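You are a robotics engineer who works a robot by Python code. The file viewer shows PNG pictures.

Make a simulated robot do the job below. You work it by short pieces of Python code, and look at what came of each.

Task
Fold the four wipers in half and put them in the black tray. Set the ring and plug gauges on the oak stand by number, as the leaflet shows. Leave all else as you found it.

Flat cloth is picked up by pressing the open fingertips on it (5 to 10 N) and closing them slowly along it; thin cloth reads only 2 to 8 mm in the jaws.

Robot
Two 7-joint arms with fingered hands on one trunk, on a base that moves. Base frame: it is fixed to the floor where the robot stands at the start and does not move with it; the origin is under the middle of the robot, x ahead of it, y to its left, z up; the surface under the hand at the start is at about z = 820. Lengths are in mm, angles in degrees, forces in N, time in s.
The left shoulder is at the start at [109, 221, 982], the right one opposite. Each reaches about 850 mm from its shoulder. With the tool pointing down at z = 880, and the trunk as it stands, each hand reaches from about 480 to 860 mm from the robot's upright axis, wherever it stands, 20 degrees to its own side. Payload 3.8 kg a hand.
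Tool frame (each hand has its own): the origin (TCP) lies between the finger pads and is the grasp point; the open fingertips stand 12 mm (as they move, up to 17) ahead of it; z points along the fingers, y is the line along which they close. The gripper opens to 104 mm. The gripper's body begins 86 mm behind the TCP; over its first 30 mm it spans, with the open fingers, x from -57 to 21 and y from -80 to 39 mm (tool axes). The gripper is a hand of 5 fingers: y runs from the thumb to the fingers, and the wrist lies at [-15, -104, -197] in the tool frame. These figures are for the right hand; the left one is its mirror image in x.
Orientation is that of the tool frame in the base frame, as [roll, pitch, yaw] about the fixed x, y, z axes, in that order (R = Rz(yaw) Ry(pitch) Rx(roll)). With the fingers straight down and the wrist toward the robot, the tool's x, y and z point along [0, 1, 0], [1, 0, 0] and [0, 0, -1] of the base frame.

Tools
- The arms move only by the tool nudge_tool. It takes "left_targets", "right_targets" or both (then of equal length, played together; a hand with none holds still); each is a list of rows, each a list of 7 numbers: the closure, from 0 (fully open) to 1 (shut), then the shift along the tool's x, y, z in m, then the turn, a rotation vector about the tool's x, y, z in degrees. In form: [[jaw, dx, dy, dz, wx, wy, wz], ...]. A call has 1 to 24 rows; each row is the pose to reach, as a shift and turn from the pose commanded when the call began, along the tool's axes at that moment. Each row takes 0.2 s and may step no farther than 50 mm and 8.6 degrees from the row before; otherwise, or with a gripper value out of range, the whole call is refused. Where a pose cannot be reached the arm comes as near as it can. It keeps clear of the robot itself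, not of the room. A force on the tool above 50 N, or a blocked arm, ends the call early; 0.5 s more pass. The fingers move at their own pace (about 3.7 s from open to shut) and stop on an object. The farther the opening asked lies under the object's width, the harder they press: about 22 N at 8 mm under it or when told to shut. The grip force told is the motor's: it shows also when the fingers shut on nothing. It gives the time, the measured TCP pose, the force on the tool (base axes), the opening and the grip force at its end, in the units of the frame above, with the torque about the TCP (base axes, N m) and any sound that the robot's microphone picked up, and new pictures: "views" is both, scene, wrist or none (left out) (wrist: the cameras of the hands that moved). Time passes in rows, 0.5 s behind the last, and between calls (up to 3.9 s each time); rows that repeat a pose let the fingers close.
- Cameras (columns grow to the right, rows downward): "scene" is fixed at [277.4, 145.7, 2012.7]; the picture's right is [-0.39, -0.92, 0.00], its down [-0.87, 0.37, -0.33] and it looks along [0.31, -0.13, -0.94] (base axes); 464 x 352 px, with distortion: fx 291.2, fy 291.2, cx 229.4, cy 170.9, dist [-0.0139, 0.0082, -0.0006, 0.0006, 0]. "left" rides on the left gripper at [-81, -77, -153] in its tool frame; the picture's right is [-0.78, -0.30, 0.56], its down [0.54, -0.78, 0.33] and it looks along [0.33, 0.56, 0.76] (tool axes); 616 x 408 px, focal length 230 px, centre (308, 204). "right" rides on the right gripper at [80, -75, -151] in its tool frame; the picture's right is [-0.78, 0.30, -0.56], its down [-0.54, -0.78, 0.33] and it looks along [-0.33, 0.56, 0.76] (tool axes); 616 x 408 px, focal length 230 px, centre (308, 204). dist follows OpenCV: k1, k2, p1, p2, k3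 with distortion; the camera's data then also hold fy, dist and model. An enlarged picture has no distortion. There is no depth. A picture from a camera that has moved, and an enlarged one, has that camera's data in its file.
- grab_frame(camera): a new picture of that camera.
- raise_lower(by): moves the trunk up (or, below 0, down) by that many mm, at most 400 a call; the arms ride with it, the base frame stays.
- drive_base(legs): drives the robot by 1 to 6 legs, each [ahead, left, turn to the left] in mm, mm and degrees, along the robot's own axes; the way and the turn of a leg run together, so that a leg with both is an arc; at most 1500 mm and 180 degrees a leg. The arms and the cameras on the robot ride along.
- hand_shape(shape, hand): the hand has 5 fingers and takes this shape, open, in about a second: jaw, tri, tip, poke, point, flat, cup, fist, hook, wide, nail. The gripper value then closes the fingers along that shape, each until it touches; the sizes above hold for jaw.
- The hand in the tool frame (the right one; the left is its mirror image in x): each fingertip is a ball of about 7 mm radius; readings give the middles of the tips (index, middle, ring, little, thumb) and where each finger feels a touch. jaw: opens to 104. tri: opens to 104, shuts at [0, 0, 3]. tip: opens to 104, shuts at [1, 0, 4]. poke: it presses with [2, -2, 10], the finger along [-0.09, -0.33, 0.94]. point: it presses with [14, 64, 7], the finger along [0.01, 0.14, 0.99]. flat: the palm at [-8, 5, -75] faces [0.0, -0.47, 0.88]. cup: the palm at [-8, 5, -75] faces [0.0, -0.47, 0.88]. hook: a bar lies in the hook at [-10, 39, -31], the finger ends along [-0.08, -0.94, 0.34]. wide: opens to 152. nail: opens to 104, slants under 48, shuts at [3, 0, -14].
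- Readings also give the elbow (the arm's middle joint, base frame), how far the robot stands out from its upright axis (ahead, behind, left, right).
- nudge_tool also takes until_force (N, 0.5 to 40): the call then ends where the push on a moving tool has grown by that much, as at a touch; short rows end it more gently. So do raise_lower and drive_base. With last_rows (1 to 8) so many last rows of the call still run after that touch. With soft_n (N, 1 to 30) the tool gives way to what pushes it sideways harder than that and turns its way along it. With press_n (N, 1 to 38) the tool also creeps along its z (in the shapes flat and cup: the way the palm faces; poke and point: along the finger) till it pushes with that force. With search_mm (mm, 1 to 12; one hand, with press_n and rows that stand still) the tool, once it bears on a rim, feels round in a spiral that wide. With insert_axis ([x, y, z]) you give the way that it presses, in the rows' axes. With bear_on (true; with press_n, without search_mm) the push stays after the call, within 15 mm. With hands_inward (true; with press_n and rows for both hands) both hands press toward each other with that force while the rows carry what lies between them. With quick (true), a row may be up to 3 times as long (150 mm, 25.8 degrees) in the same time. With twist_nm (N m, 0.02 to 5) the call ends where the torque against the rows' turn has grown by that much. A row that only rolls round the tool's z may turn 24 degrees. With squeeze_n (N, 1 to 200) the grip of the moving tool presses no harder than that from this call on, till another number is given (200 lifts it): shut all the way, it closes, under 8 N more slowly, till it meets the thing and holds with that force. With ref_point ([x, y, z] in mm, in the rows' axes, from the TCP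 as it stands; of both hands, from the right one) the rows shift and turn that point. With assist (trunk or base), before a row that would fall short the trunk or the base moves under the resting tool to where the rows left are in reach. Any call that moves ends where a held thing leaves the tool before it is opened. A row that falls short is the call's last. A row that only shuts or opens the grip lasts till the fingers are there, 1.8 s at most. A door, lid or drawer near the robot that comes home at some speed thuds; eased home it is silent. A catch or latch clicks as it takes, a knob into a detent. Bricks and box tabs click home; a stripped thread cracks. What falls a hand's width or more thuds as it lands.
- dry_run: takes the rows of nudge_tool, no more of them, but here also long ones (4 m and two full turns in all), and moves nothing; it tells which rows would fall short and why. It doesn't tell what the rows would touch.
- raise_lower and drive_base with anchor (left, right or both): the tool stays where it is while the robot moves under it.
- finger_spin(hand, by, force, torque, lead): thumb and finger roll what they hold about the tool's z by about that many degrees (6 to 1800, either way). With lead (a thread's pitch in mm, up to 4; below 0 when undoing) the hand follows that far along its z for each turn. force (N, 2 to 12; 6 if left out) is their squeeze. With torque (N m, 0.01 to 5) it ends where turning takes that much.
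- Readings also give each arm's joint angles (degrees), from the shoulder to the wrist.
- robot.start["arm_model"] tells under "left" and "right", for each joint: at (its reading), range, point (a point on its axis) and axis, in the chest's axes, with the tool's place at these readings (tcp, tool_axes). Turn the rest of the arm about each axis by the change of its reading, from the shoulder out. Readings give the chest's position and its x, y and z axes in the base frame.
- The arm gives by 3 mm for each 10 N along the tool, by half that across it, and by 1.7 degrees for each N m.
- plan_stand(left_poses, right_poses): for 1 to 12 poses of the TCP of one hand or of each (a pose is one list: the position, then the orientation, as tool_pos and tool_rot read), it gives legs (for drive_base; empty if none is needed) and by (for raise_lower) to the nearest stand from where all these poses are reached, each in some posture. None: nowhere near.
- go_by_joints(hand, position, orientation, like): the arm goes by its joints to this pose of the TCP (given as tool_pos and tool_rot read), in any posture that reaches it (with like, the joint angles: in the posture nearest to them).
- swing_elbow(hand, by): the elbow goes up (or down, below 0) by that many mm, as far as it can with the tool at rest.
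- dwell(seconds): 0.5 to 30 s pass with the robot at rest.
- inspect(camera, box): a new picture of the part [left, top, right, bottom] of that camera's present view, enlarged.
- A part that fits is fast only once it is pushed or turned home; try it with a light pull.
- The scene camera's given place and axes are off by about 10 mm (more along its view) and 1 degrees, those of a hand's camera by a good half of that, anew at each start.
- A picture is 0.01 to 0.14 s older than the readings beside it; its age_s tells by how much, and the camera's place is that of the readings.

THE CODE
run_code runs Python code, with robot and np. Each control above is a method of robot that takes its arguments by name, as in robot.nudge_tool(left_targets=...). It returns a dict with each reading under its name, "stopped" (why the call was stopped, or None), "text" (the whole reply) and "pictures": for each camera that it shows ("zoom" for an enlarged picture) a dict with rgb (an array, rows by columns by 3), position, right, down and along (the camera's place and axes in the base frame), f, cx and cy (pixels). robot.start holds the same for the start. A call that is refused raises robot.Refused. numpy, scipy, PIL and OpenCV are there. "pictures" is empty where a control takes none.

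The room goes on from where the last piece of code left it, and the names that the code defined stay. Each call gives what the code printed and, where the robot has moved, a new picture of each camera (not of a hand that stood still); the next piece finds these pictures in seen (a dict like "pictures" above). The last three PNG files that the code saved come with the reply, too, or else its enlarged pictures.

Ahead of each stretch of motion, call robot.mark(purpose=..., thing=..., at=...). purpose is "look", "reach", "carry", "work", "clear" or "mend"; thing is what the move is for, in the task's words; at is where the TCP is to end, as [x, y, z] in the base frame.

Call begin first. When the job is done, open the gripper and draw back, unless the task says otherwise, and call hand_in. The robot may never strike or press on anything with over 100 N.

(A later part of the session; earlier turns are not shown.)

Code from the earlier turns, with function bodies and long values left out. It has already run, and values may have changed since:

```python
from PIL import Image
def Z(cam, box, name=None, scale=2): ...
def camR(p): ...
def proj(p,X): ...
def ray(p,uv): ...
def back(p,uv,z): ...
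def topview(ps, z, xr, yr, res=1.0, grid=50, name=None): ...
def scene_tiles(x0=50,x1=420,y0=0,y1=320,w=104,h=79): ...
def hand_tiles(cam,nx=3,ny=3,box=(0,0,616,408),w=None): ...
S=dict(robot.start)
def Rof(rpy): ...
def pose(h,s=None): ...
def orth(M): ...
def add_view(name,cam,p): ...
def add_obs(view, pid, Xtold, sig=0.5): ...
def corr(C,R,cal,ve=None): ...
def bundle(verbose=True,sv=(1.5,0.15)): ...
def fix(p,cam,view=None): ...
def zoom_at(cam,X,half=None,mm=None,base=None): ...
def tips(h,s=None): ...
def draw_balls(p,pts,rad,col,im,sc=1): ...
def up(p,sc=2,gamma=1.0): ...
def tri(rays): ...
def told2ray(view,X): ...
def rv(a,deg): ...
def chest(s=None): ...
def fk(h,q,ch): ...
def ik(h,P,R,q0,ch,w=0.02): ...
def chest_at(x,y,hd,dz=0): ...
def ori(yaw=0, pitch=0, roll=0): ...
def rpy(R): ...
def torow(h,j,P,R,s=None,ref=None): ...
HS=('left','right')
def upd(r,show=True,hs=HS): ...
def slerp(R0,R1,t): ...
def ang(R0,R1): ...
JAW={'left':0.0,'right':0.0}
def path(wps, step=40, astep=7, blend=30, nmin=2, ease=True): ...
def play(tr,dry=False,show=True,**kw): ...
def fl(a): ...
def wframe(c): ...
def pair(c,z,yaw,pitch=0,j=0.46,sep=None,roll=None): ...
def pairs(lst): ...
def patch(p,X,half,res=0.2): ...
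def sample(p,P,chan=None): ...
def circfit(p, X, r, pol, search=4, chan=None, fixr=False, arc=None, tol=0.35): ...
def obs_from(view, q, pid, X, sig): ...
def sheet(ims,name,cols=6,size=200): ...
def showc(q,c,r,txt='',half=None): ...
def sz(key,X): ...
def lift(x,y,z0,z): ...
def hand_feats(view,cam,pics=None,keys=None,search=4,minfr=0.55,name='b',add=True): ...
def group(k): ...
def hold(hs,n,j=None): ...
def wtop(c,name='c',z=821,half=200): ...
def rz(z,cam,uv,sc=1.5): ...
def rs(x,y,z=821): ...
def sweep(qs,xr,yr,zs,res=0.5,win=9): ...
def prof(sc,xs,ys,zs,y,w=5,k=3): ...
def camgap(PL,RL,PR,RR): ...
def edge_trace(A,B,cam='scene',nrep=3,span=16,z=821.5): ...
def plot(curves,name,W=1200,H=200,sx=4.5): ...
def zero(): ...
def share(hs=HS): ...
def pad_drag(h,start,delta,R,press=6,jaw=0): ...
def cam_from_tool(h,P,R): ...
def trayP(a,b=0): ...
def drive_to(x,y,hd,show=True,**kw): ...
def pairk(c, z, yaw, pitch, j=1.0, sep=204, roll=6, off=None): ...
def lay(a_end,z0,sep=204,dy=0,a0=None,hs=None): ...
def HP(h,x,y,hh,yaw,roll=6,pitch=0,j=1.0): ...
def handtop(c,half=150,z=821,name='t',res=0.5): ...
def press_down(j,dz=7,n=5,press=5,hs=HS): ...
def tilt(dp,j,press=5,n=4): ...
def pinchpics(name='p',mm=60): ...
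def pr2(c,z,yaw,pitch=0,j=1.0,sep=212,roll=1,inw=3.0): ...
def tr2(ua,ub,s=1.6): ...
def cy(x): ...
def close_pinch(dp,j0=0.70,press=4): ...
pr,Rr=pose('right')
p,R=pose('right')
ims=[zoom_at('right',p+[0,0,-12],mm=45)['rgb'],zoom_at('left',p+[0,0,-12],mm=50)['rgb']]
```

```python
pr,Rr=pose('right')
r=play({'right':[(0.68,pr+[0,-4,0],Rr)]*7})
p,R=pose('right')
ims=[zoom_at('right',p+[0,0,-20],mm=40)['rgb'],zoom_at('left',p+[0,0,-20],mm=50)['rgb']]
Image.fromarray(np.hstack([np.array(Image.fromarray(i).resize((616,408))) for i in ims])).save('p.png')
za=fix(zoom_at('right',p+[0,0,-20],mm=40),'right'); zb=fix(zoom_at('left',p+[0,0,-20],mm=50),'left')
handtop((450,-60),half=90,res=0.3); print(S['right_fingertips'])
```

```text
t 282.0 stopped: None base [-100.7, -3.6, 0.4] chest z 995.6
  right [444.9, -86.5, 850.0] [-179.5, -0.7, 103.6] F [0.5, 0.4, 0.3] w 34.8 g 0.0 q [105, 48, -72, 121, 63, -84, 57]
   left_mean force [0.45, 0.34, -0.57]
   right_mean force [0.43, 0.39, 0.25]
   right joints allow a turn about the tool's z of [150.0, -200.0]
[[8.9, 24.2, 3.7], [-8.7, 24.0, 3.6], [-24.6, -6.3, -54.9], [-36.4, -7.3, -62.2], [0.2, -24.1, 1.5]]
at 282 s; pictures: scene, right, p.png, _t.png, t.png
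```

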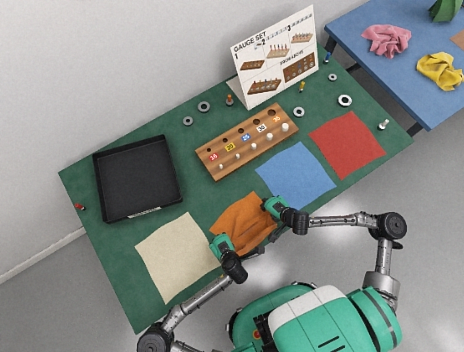

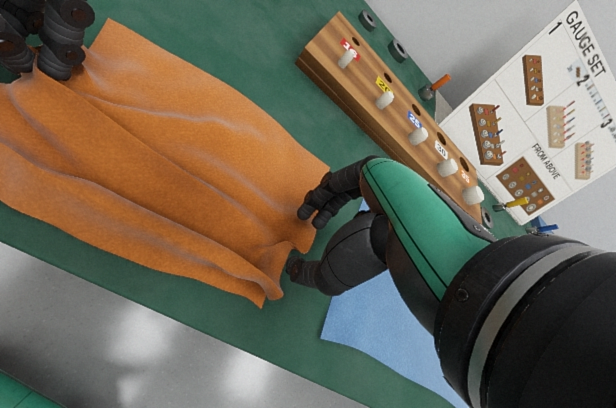

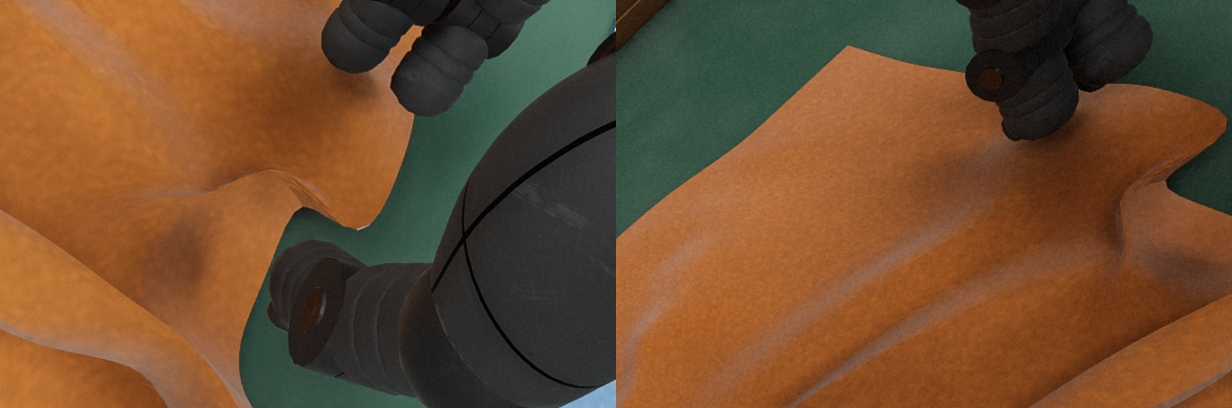

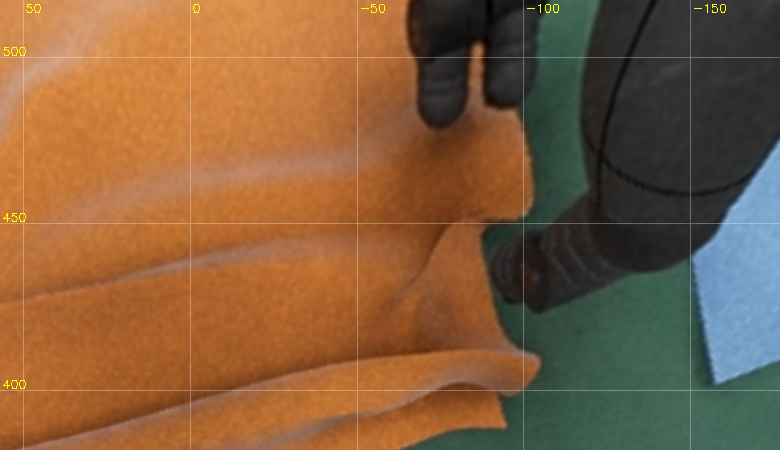

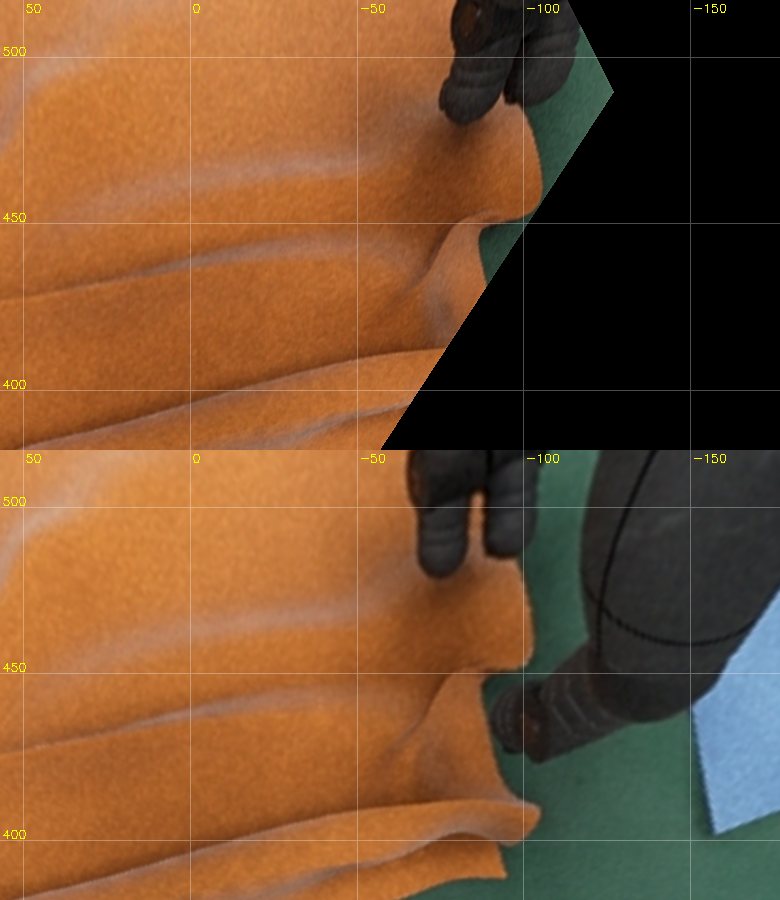

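```python
Rn=ori(21,-0.8,1); P=np.array([443.5,-75,840.])
print(camgap(*pose('left'),P-[0,0,8],Rn))
r=play(path({'right':[(0.70,P,Rn)]},step=10,astep=4),show=False); zero()
r=press_down(0.70,press=6,hs=['right']); share(['right'])
print(tips('right')[[0,1,4]].round(1).tolist()); pinchpics(mm=45)
```

```text
23.094370948999455
t 284.6 stopped: None base [-100.7, -3.6, 0.4] chest z 995.6
  right [443.4, -74.5, 832.2] [-179.5, -1.0, 111.0] F [0.7, 0.4, 6.7] w 30.8 g 4.1 q [102, 48, -72, 120, 63, -78, 51]
   left_mean force [0.52, 0.18, -0.36]
   right_mean force [0.07, 0.23, 7.65]
   right joints allow a turn about the tool's z of [150.0, -200.0]
right load 6.3 centre x,y -4.1 -0.0 tips [[9.0, 21.6, 4.8], [-8.6, 22.3, 3.3], [-0.3, -22.9, 3.1]]
[[460.3, -58.3, 827.4], [467.3, -74.5, 828.6], [422.1, -82.9, 829.3]]
at 285 s; pictures: scene, right, p.png
```

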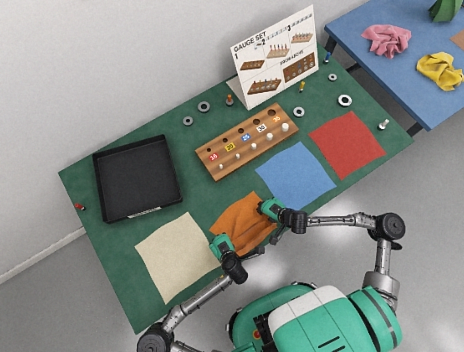

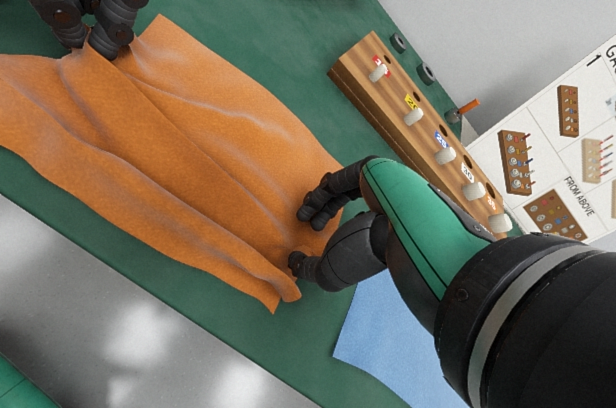

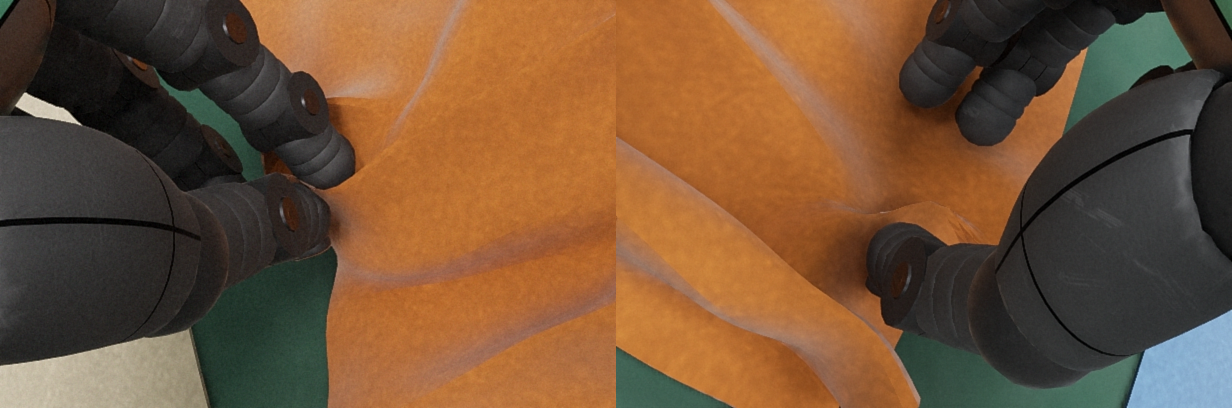

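```python
r=close_pinch({'right':0.0},press=5)
p,R=pose('right')
ims=[zoom_at('right',p+[0,0,-4],mm=40)['rgb'],zoom_at('left',p+[0,0,-4],mm=50)['rgb']]
Image.fromarray(np.hstack([np.array(Image.fromarray(i).resize((616,408))) for i in ims])).save('p.png')
handtop((450,20),half=170)
```

```text
t 286.4 stopped: None base [-100.7, -3.6, 0.4] chest z 995.6
  right [443.6, -74.7, 831.3] [-179.5, -1.1, 111.1] F [1.3, 1.9, 5.7] w 7.0 g 21.7 q [102, 48, -72, 120, 63, -78, 51]
   left_mean force [0.4, -0.51, -0.35]
   right_mean force [1.87, 1.8, 4.4]
   right joints allow a turn about the tool's z of [150.0, -200.0]
right load 5.3 centre x,y -2.0 -0.3 tips [[7.9, 7.3, 2.9], [-9.2, 2.9, -0.6], [2.2, 3.1, -2.6]]
at 286 s; pictures: scene, right, p.png, _t.png, t.png
```

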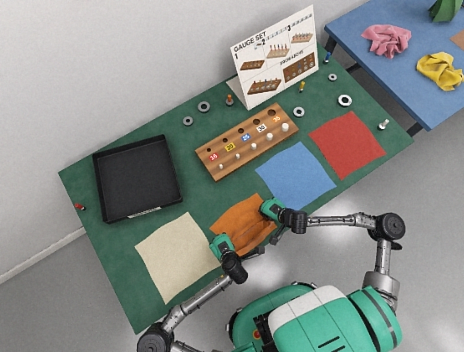

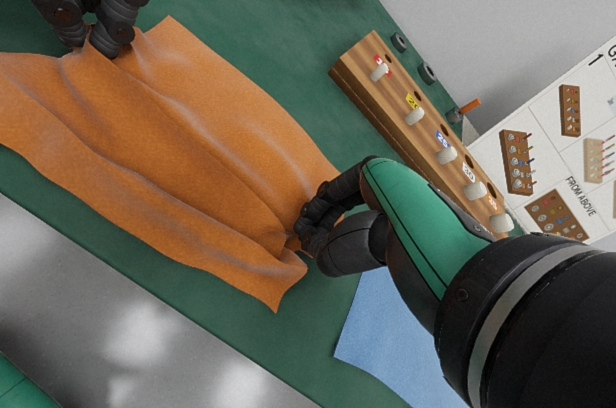

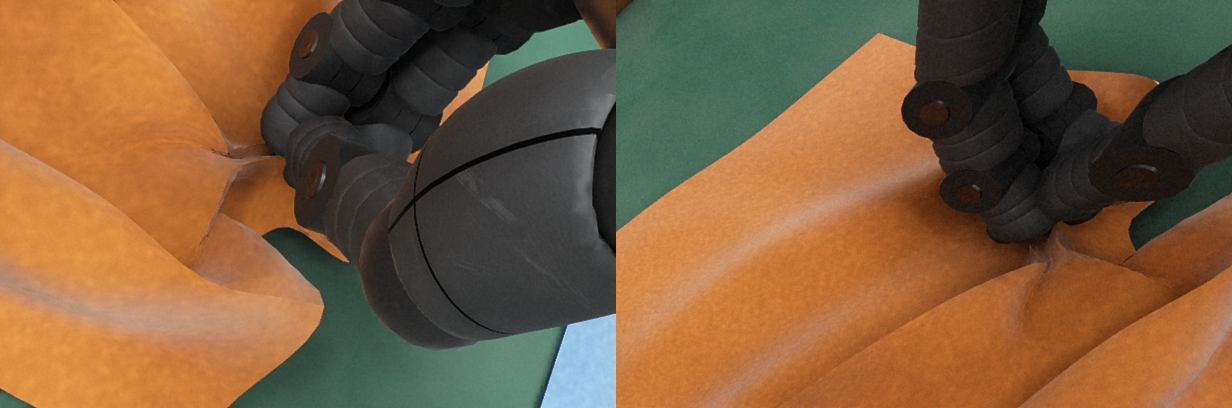

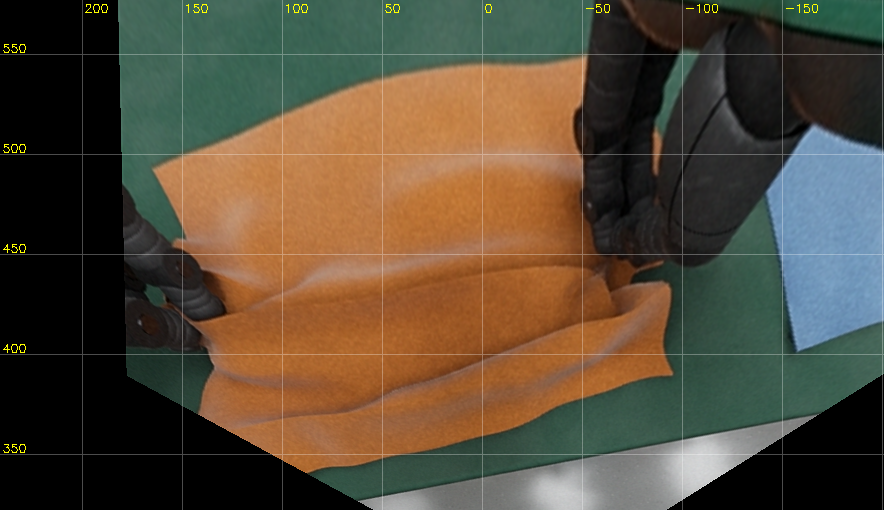

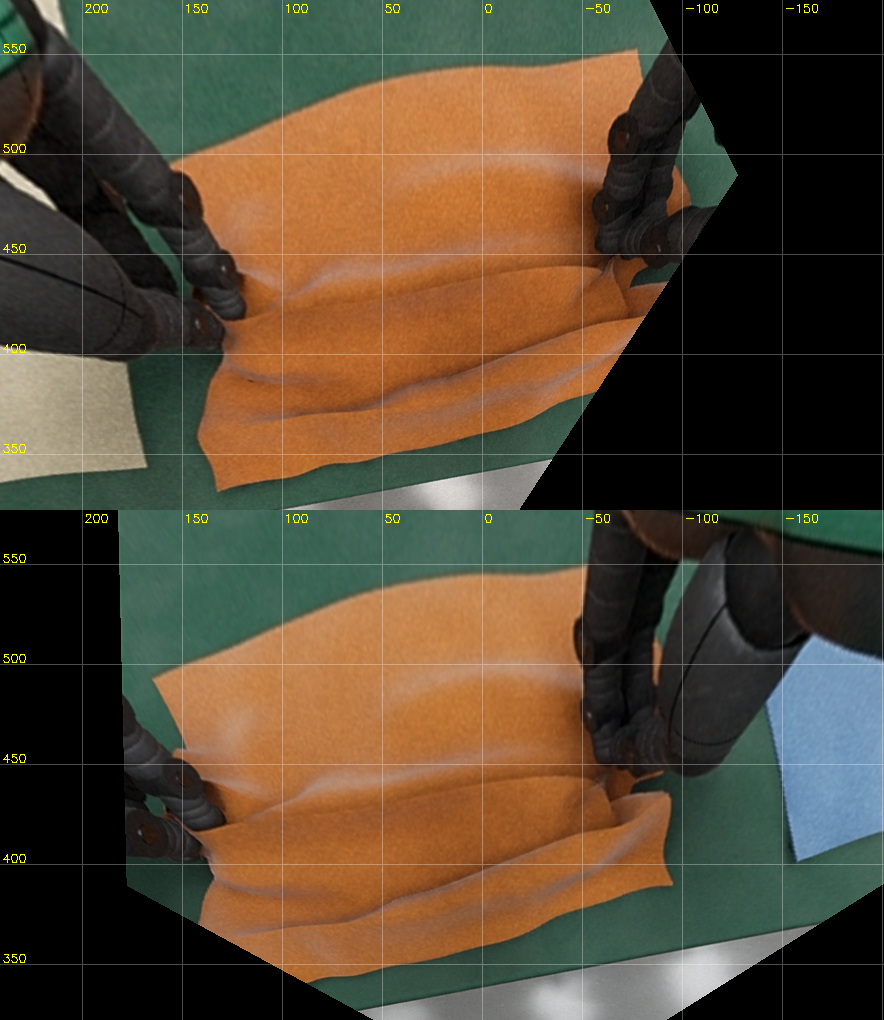

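```python
robot.mark(purpose='work',thing='orange wiper',at=[494,-56,1005])
def pr3(c,z,yaw,pitch=0,j=1.0,sep=200,roll=1,iL=3.3,iR=3.3):
    v=rv([0,0,1],yaw)@[0,1,0]; C=np.array([c[0],c[1],z],float)
    return {'left':(j,C+v*sep/2,ori(yaw-iL,pitch,-roll)),'right':(j,C-v*sep/2,ori(yaw+iR,pitch,roll))}
K=dict(sep=200,iL=4,iR=9)
tr=path(pairs([pr3((425,23),875,11,0,**K),pr3((432,25),950,10,0,**K),pr3((500,42),1005,-4.5,0,**K)]),step=26,astep=5,blend=28)
print(len(tr['left']),[round(camgap(a[1],a[2],b[1],b[2])) for a,b in zip(tr['left'],tr['right'])])
r=play(tr)
b_=robot.grab_frame(camera='scene')['pictures']['scene']
```

```text
11 [23, 21, 20, 21, 21, 20, 19, 19, 19, 20, 21]
t 287.5 stopped: stopped in row 4 (right hand): the held thing left the tool; the commanded pose is now the measured one base [-100.8, -3.5, 0.4] chest z 995.7
  left [407.5, 122.0, 886.2] [-179.7, 1.1, 97.1] F [0.1, 0.1, -0.8] w 0.0 g 22.1 q [111, 52, -71, 128, 66, -98, 78]
  right [444.1, -74.8, 882.0] [-179.8, -1.1, 109.8] F [0.4, 0.2, 0.1] w 0.0 g 4.8 q [106, 46, -68, 118, 68, -84, 50]
   left joints allow a turn about the tool's z of [230.0, -130.0]
   right joints allow a turn about the tool's z of [150.0, -190.0]
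   stopped in row 4 (right hand) the held thing left the tool; the commanded pose is now the measured one
at 288 s; pictures: scene, right, left
```

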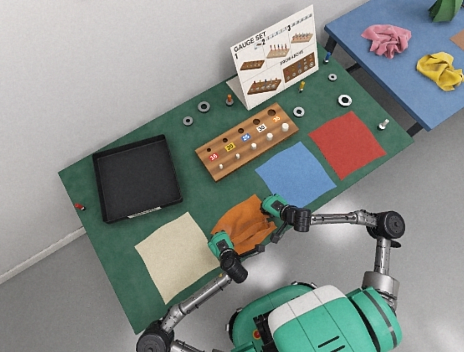

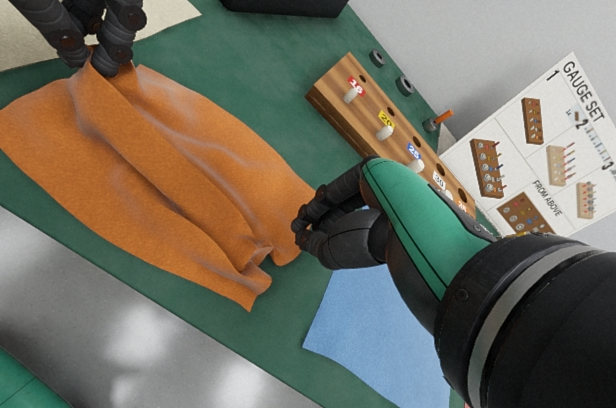

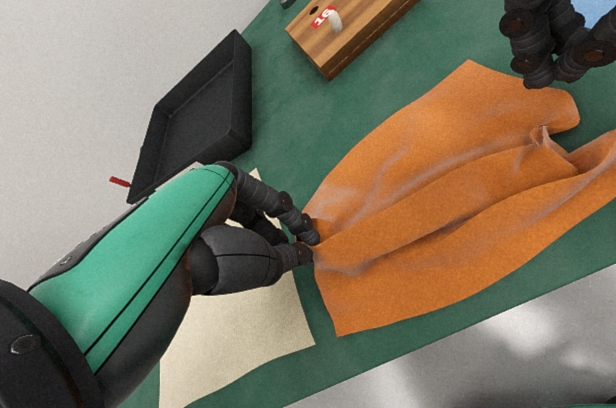

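```python
c=[440,-60,830]
za=fix(zoom_at('right',c,mm=50),'right'); zb=fix(zoom_at('left',c,mm=55),'left')
Image.fromarray(np.hstack([np.array(Image.fromarray(i['rgb']).resize((616,408))) for i in (za,zb)])).save('p.png')
handtop((450,20),half=170)
qs=[fix(zoom_at(h,[450,-20,835],mm=95),h) for h in HS]
zs=np.arange(816,875,1.0)
xs,ys,H_,Q_,sc=sweep(qs,(370,560),(-100,60),zs,res=0.5,win=9)
Image.fromarray(np.vstack([prof(sc,xs,ys,zs,y,k=3) for y in (20,-10,-35,-50,-65)])).save('z.png')
```

```text
at 288 s; pictures: _t.png, t.png, z.png
```

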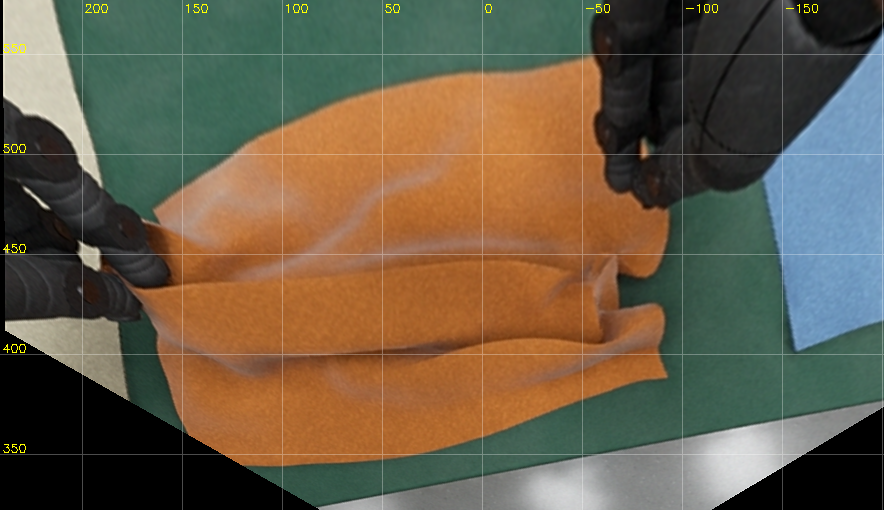

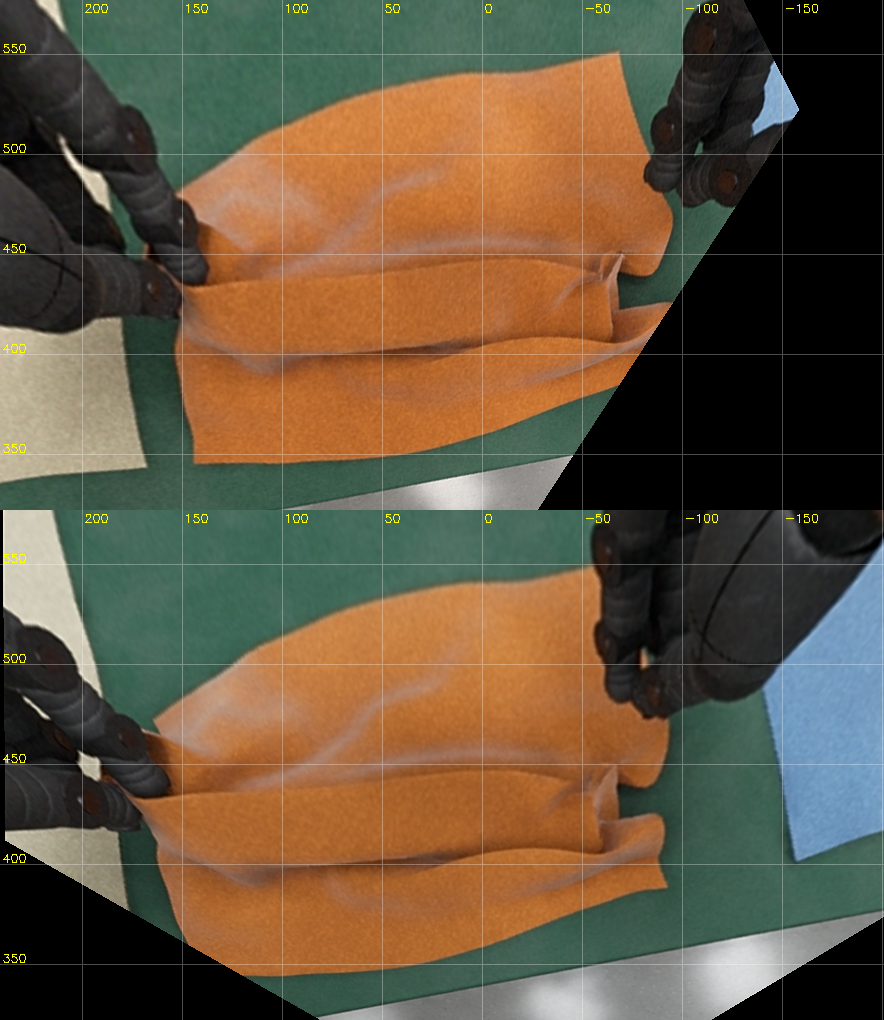

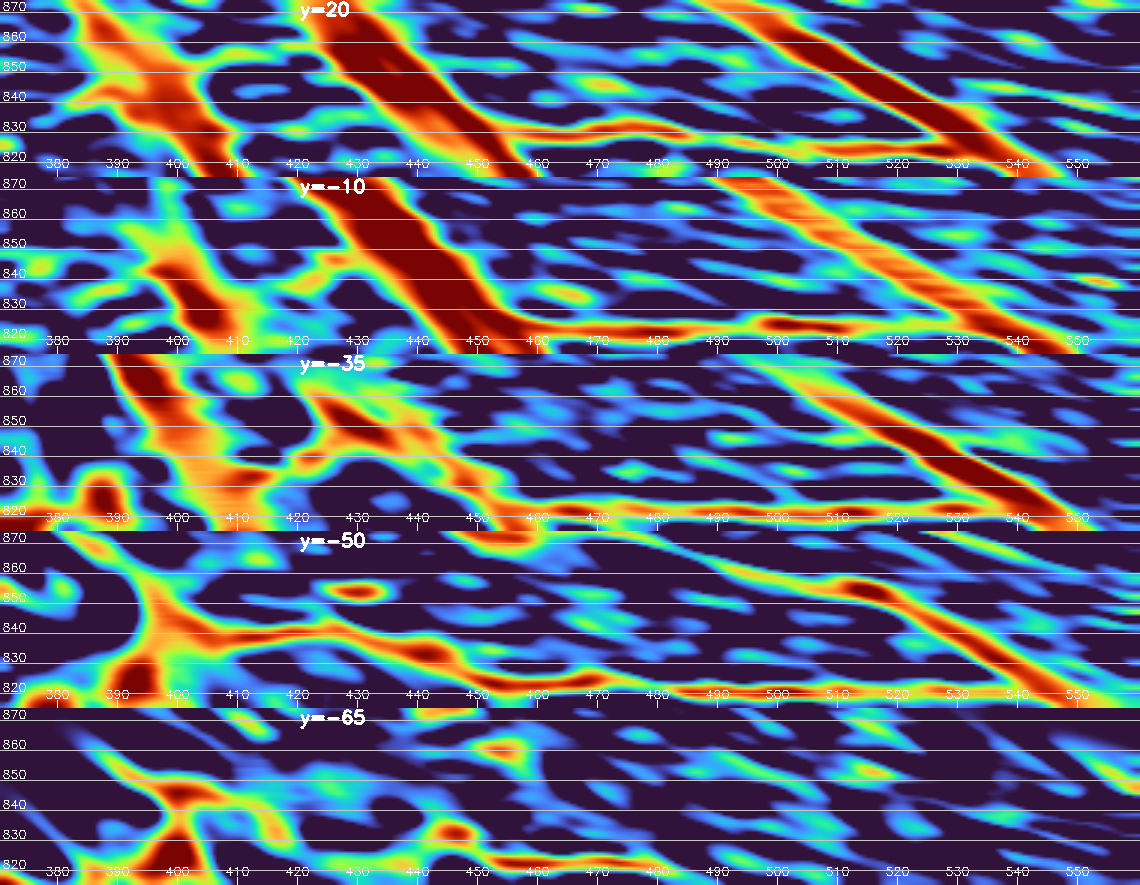

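```python
c=[432,-55,835]
za=fix(zoom_at('right',c,mm=40),'right'); zb=fix(zoom_at('left',c,mm=40),'left')
Image.fromarray(np.vstack([np.array(Image.fromarray(i['rgb']).resize((924,612),Image.LANCZOS)) for i in (za,zb)])).save('p.png')
b_=robot.grab_frame(camera='scene')['pictures']['scene']; _=wtop((450,0),'c',half=130,z=830)
```

```text
at 288 s; pictures: p.png, c.png
```

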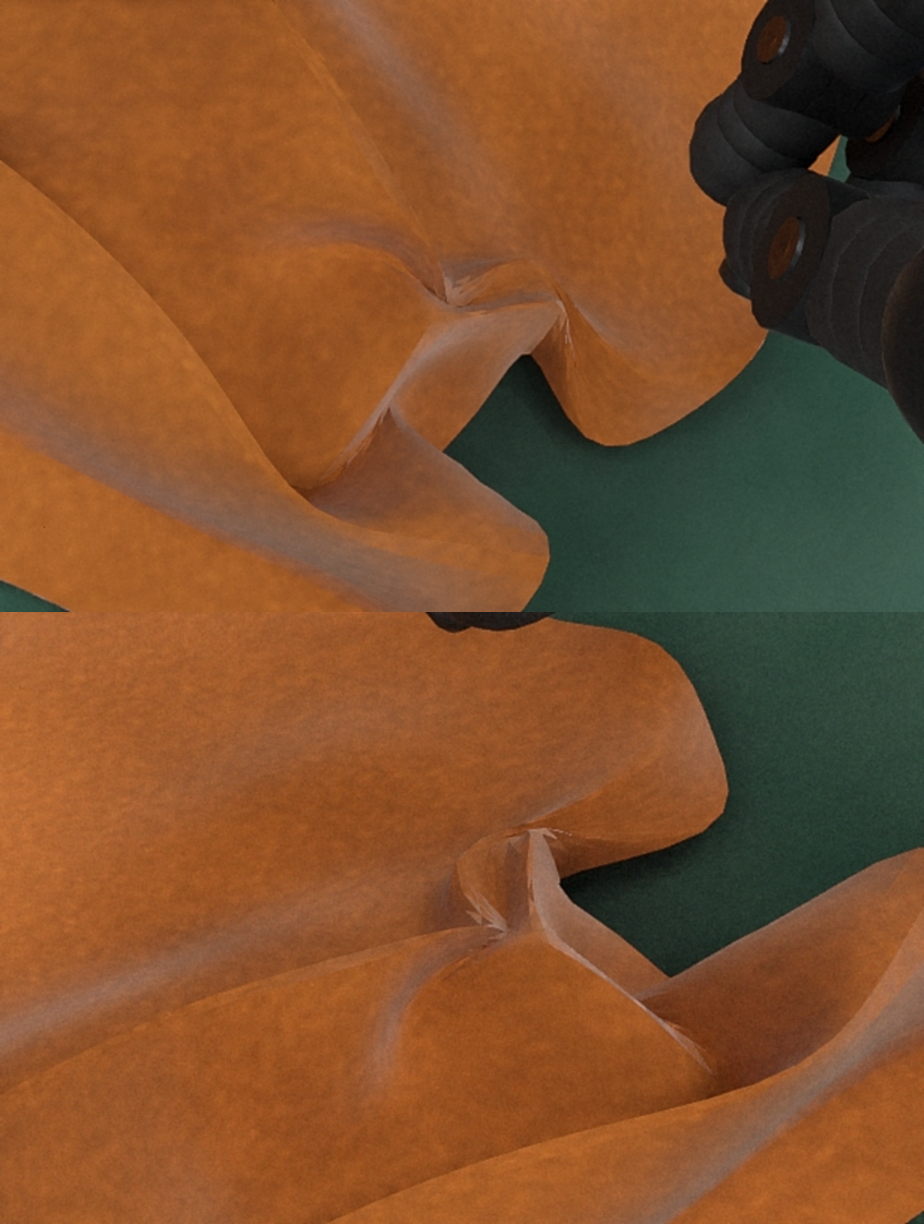

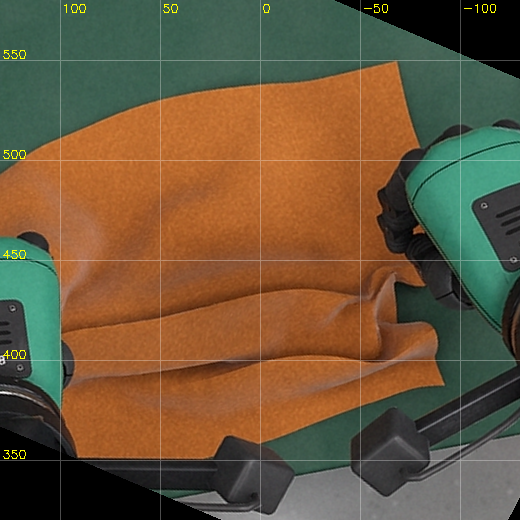

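```python
robot.mark(purpose='mend',thing='orange wiper',at=[402,167,892])
pl,Rl=pose('left'); pr,Rr=pose('right')
tr=path({'left':[(1.0,pl+[-5,45,6],Rl)],'right':[(0.70,pr+[-12,25,0],ori(14,-0.8,1))]},step=10,astep=4)
tr['right']=[(0.70,P,R) for j,P,R in tr['right']]
r=play(tr)
c=[430,-20,835]
za=fix(zoom_at('right',c,mm=50),'right'); zb=fix(zoom_at('left',c,mm=50),'left')
Image.fromarray(np.vstack([np.array(Image.fromarray(i['rgb']).resize((924,612),Image.LANCZOS)) for i in (za,zb)])).save('p.png')
b_=robot.grab_frame(camera='scene')['pictures']['scene']; _=wtop((450,40),'c',half=150,z=830)
```

```text
t 289.5 stopped: None base [-100.7, -3.6, 0.4] chest z 995.7
  left [402.7, 166.5, 892.1] [-179.7, 1.1, 97.1] F [0.2, -0.3, -0.4] w 0.0 g 21.7 q [109, 61, -68, 131, 68, -96, 72]
  right [432.1, -49.8, 882.2] [-179.3, -0.9, 104.1] F [0.6, 0.2, 0.4] w 31.9 g 0.1 q [108, 40, -70, 119, 65, -90, 60]
   left joints allow a turn about the tool's z of [220.0, -130.0]
   right joints allow a turn about the tool's z of [150.0, -200.0]
at 290 s; pictures: scene, right, left, p.png, c.png
```

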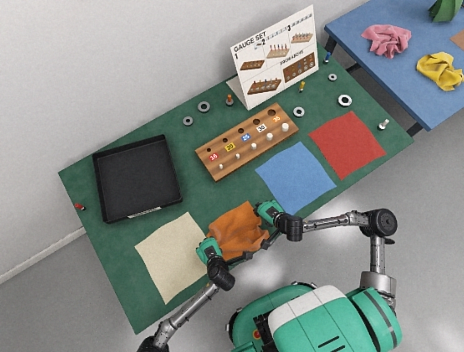

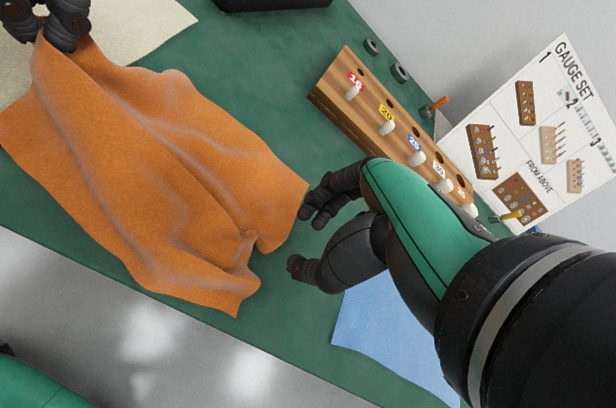

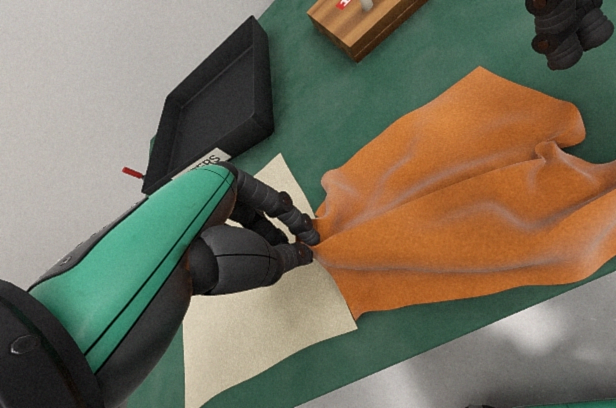

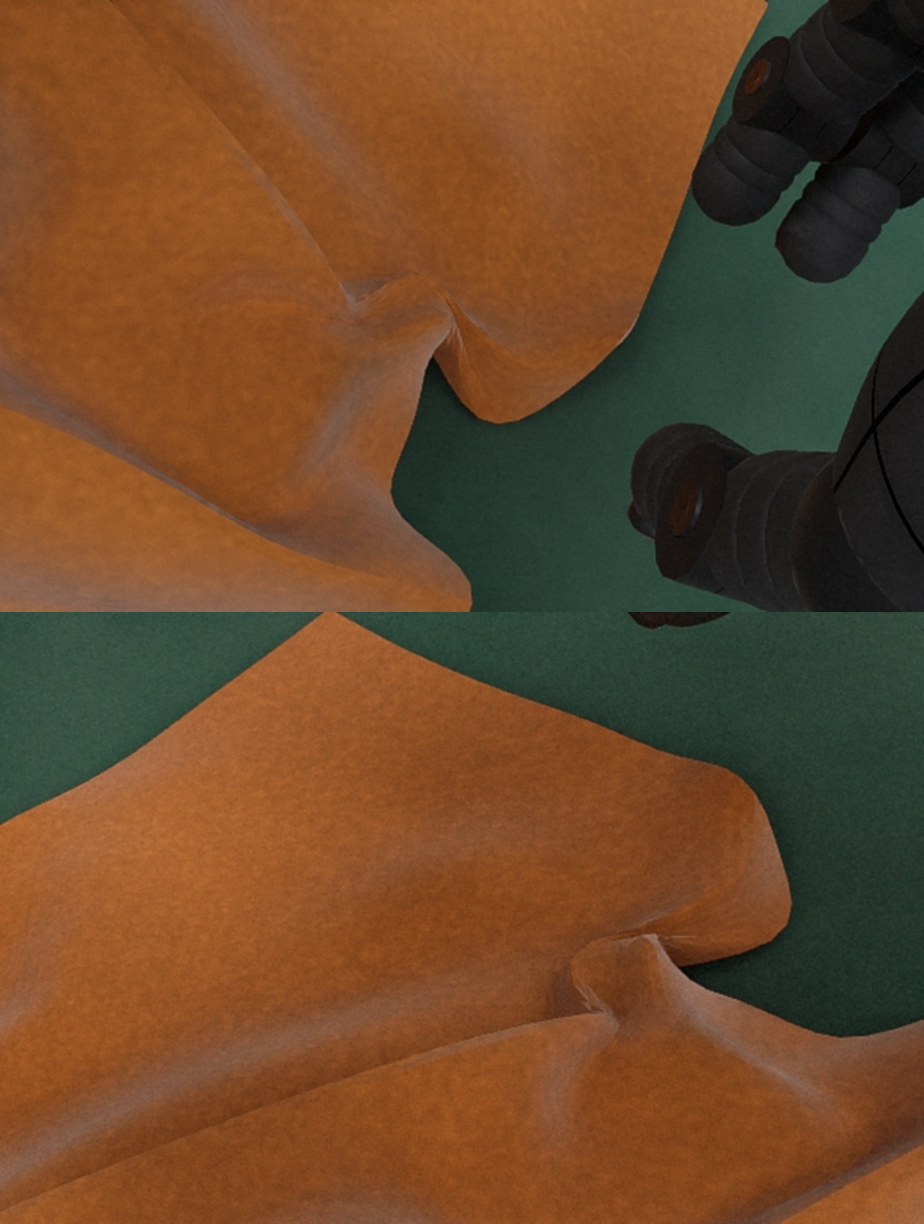

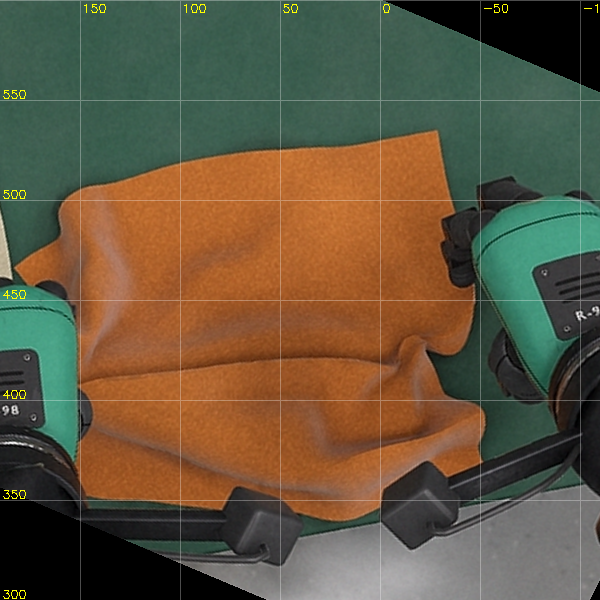

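```python
a,b=za,zb
for nm,ua,ub in [('nub',(445,298),(653,323)),('kink',(352,310),(597,398)),('notch',(430,360),(683,353)),('nubL',(412,275),(578,345)),('farround',(497,422),(790,305)),('nearvalley',(392,492),(842,425)),('nearpt',(318,470),(815,485))]:
    X,e=tr2(ua,ub,1.5); print(nm,X.round(1),np.round(e,1))
qs=[fix(zoom_at(h,[430,10,835],mm=80),h) for h in HS]
zs=np.arange(816,875,1.0)
xs,ys,H_,Q_,sc=sweep(qs,(345,520),(-60,80),zs,res=0.5,win=7)
Image.fromarray(np.vstack([prof(sc,xs,ys,zs,y,k=3,w=4) for y in (30,10,-2,-12,-22)])).save('z.png')
```

```text
nub [425.4 -16.5 840.5] [1.1 1.1]
kink [419.1  -8.  831.3] [0.7 0.7]
notch [423.9 -23.6 824.6] [0. 0.]
nubL [429.7 -11.2 831.5] [0.1 0.1]
farround [425.9 -40.2 820.2] [0.2 0.2]
nearvalley [405.2 -34.  818.5] [0.2 0.2]
nearpt [395.7 -20.6 830.3] [1.1 1.1]
at 290 s; pictures: z.png
```

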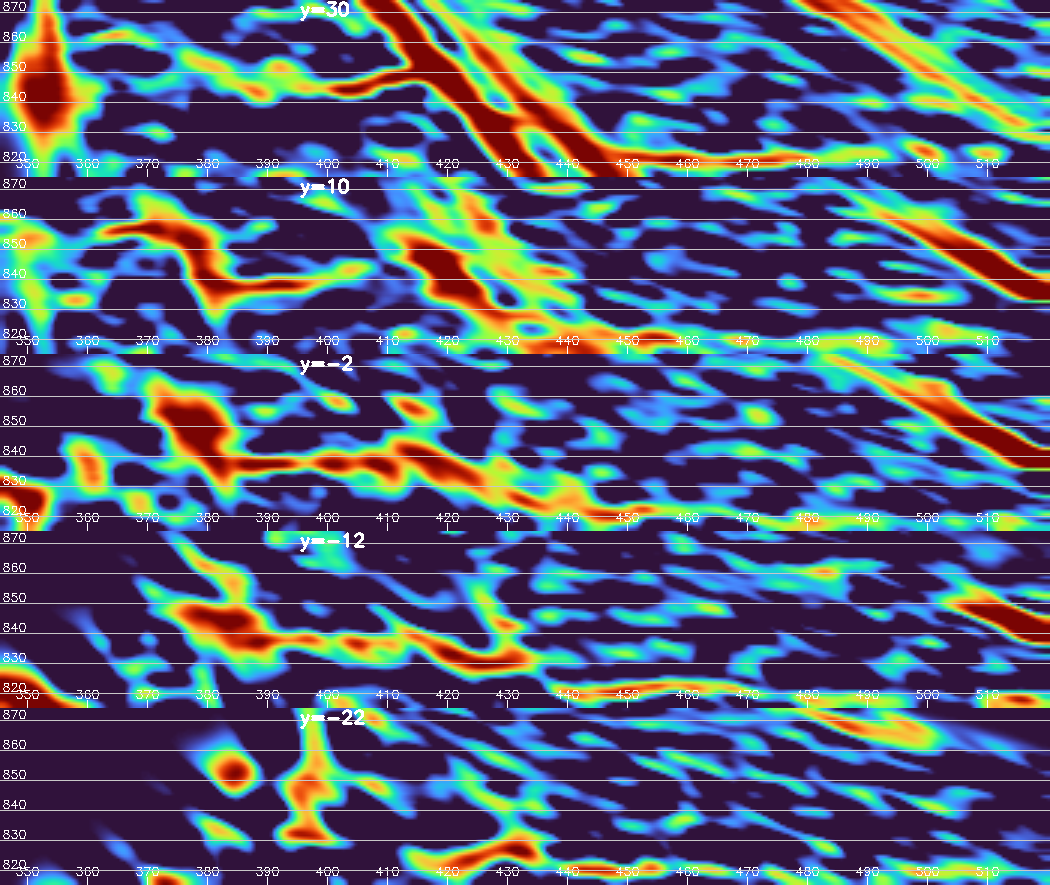

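```python
robot.mark(purpose='mend',thing='orange wiper',at=[421,-11,832])
Rn=ori(9,0.8,1); P=np.array([421.5,-10.5,841.])
print(camgap(*pose('left'),P,Rn),camgap(*pose('left'),P+[0,0,25],Rn))
r=play(path({'right':[(0.70,P+[0,0,24],Rn),(0.70,P,Rn)]},step=16,astep=4,blend=10),show=False); zero()
r=press_down(0.70,press=5,hs=['right']); share(['right'])
print(tips('right')[[0,1,4]].round(1).tolist())
p,R=pose('right')
ims=[zoom_at('right',p+[0,0,-4],mm=40)['rgb'],zoom_at('left',p+[0,0,-4],mm=45)['rgb']]
Image.fromarray(np.hstack([np.array(Image.fromarray(i).resize((616,408))) for i in ims])).save('p.png')
```

```text
17.587384460926557 -3.9987408726865468
t 292.5 stopped: None base [-100.7, -3.6, 0.4] chest z 995.4
  right [421.7, -10.8, 832.8] [179.4, -1.2, 98.7] F [0.4, -0.2, 6.7] w 31.3 g 0.2 q [105, 34, -76, 120, 55, -91, 74]
   left_mean force [0.28, -0.04, -0.56]
   right_mean force [0.04, -0.22, 8.14]
   right joints allow a turn about the tool's z of [140.0, -220.0]
right load 6.1 centre x,y 1.4 -26.6 tips [[8.7, 22.5, 3.2], [-9.3, 23.1, 4.5], [-0.4, -23.2, 3.7]]
[[442.6, 1.3, 830.0], [446.0, -16.4, 828.3], [398.9, -14.6, 828.8]]
at 293 s; pictures: scene, right, p.png
```

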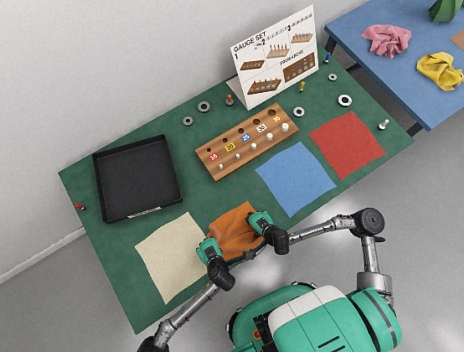

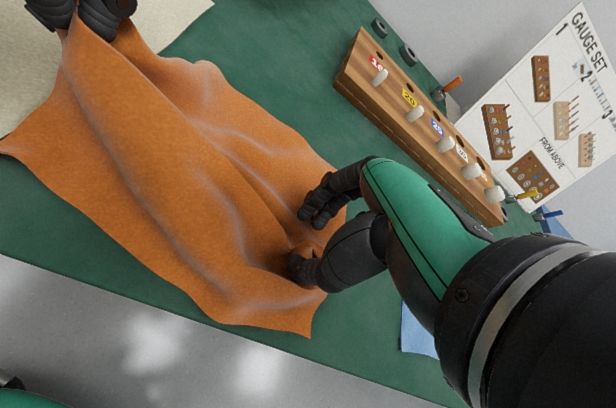

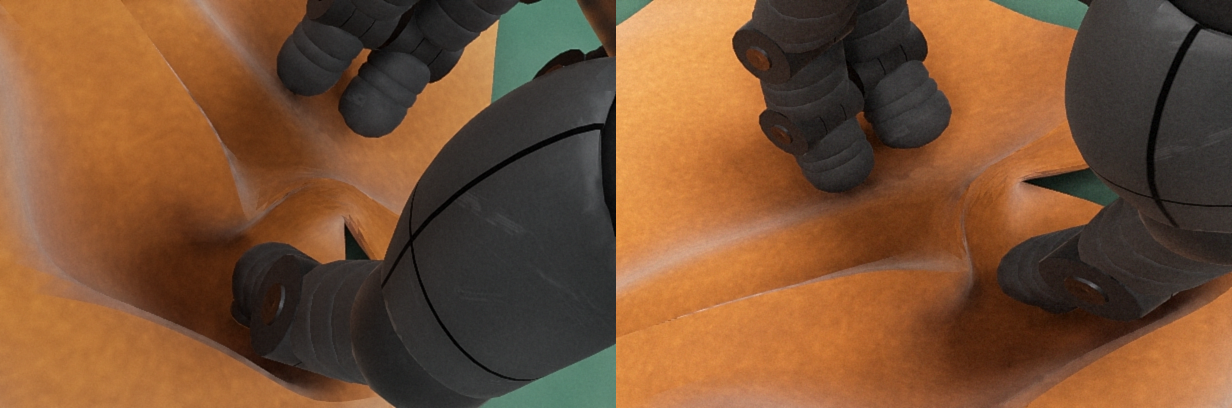

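```python
rows=tilt({'right':-1.2},0.70,n=3)
r=upd(robot.nudge_tool(**rows,press_n=6),True,['right']); share(['right'])
```

```text
t 293.4 stopped: None base [-100.7, -3.6, 0.4] chest z 995.3
  right [422.1, -10.7, 832.4] [-179.6, -1.3, 98.6] F [1.7, -0.6, 4.3] w 32.4 g 0.1 q [105, 34, -76, 119, 56, -91, 73]
   right joints allow a turn about the tool's z of [140.0, -220.0]
right load 3.7 centre x,y -4.3 8.7 tips [[8.7, 22.5, 3.2], [-9.3, 23.1, 4.5], [-0.6, -23.5, 3.4]]
at 293 s; pictures: scene
```

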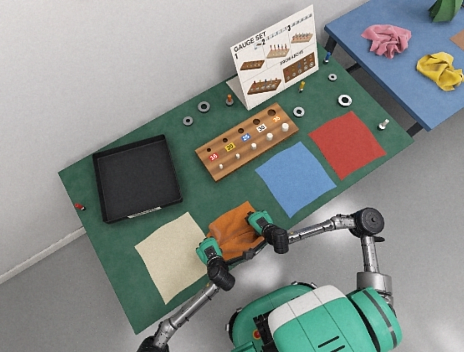

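```python
rows=[[0.70,0,0,0,-0.15,0,0]]*2+[[1.0,0,0,0,-0.15,0,0]]*4
r=upd(robot.nudge_tool(right_targets=rows,press_n=6),True,['right']); JAW['right']=1.0; share(['right'])
p,R=pose('right')
ims=[zoom_at('right',p+[0,0,-4],mm=40)['rgb'],zoom_at('left',p+[0,0,-4],mm=45)['rgb']]
Image.fromarray(np.hstack([np.array(Image.fromarray(i).resize((616,408))) for i in ims])).save('p.png')
```

```text
t 296.7 stopped: None base [-100.7, -3.6, 0.4] chest z 995.3
  right [422.7, -10.5, 830.3] [-179.8, -1.1, 98.9] F [2.5, 0.8, 6.6] w 1.1 g 22.3 q [105, 34, -76, 119, 55, -91, 73]
   left_mean force [0.29, -0.28, -0.61]
   right_mean force [1.06, -0.06, 5.64]
   right joints allow a turn about the tool's z of [140.0, -220.0]
right load 6.0 centre x,y 9.1 -0.9 tips [[7.9, -2.7, 1.9], [-9.1, 6.8, -0.6], [-1.6, 1.5, -1.6]]
at 297 s; pictures: scene, right, p.png
```

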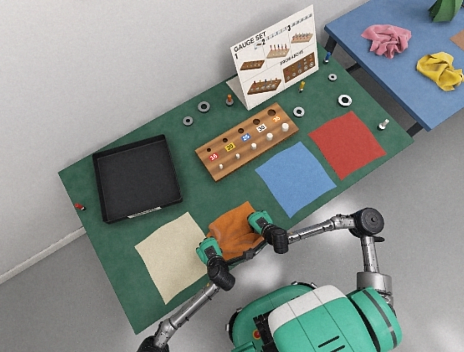

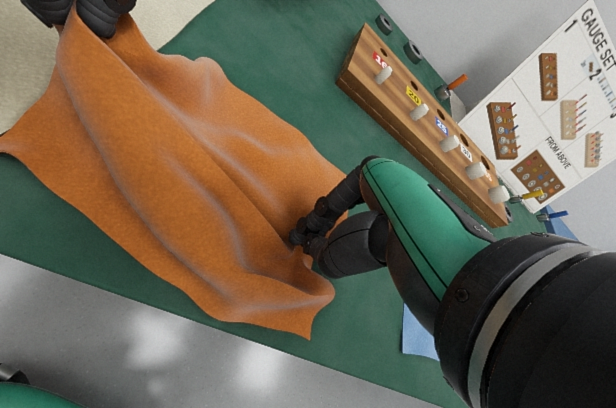

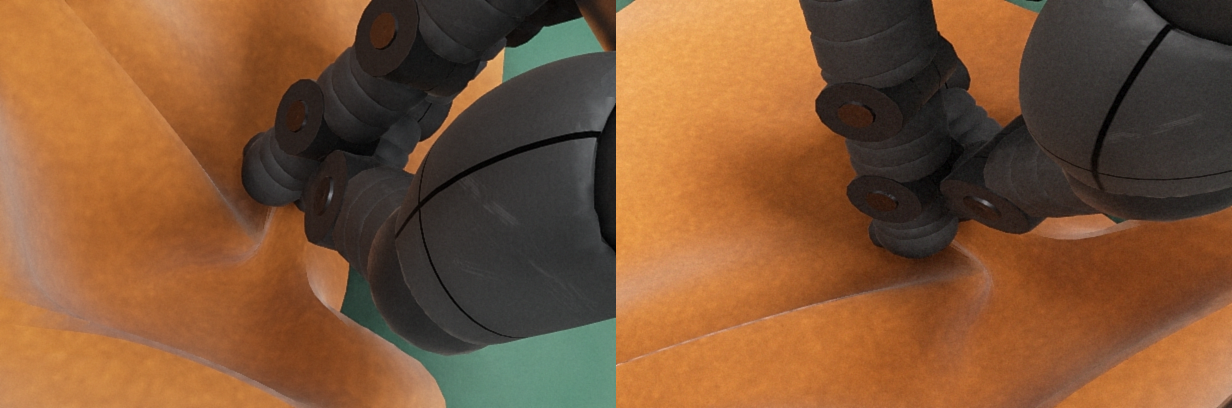

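```python
pl,Rl=pose('left'); pr,Rr=pose('right')
r=play({'left':[(1.0,pl+[0,0,dz],Rl) for dz in (2,6,11,15,18)],'right':[(1.0,pr+[0,0,dz],Rr) for dz in (3,8,13,17,20)]})
p,R=pose('right')
ims=[zoom_at('right',p+[0,0,-12],mm=45)['rgb'],zoom_at('left',p+[0,0,-12],mm=50)['rgb']]
Image.fromarray(np.hstack([np.array(Image.fromarray(i).resize((616,408))) for i in ims])).save('p.png'); print(S['right_fingertips'])
```

```text
t 298.2 stopped: None base [-100.7, -3.6, 0.4] chest z 995.3
  left [403.0, 166.8, 910.2] [-179.7, 1.1, 97.1] F [0.1, -0.4, -1.2] w 0.0 g 22.7 q [111, 60, -66, 129, 70, -98, 71]
  right [422.3, -10.2, 847.6] [-179.7, -1.0, 98.9] F [0.5, 0.8, 0.3] w 0.0 g 22.5 q [106, 33, -74, 119, 58, -92, 72]
   left joints allow a turn about the tool's z of [220.0, -130.0]
   right joints allow a turn about the tool's z of [140.0, -220.0]
[[7.6, -3.9, 1.9], [-9.1, 6.5, 0.8], [-25.0, -4.6, -66.0], [-36.7, -6.4, -70.5], [-2.3, 1.1, -1.2]]
at 299 s; pictures: scene, right, left, p.png
```

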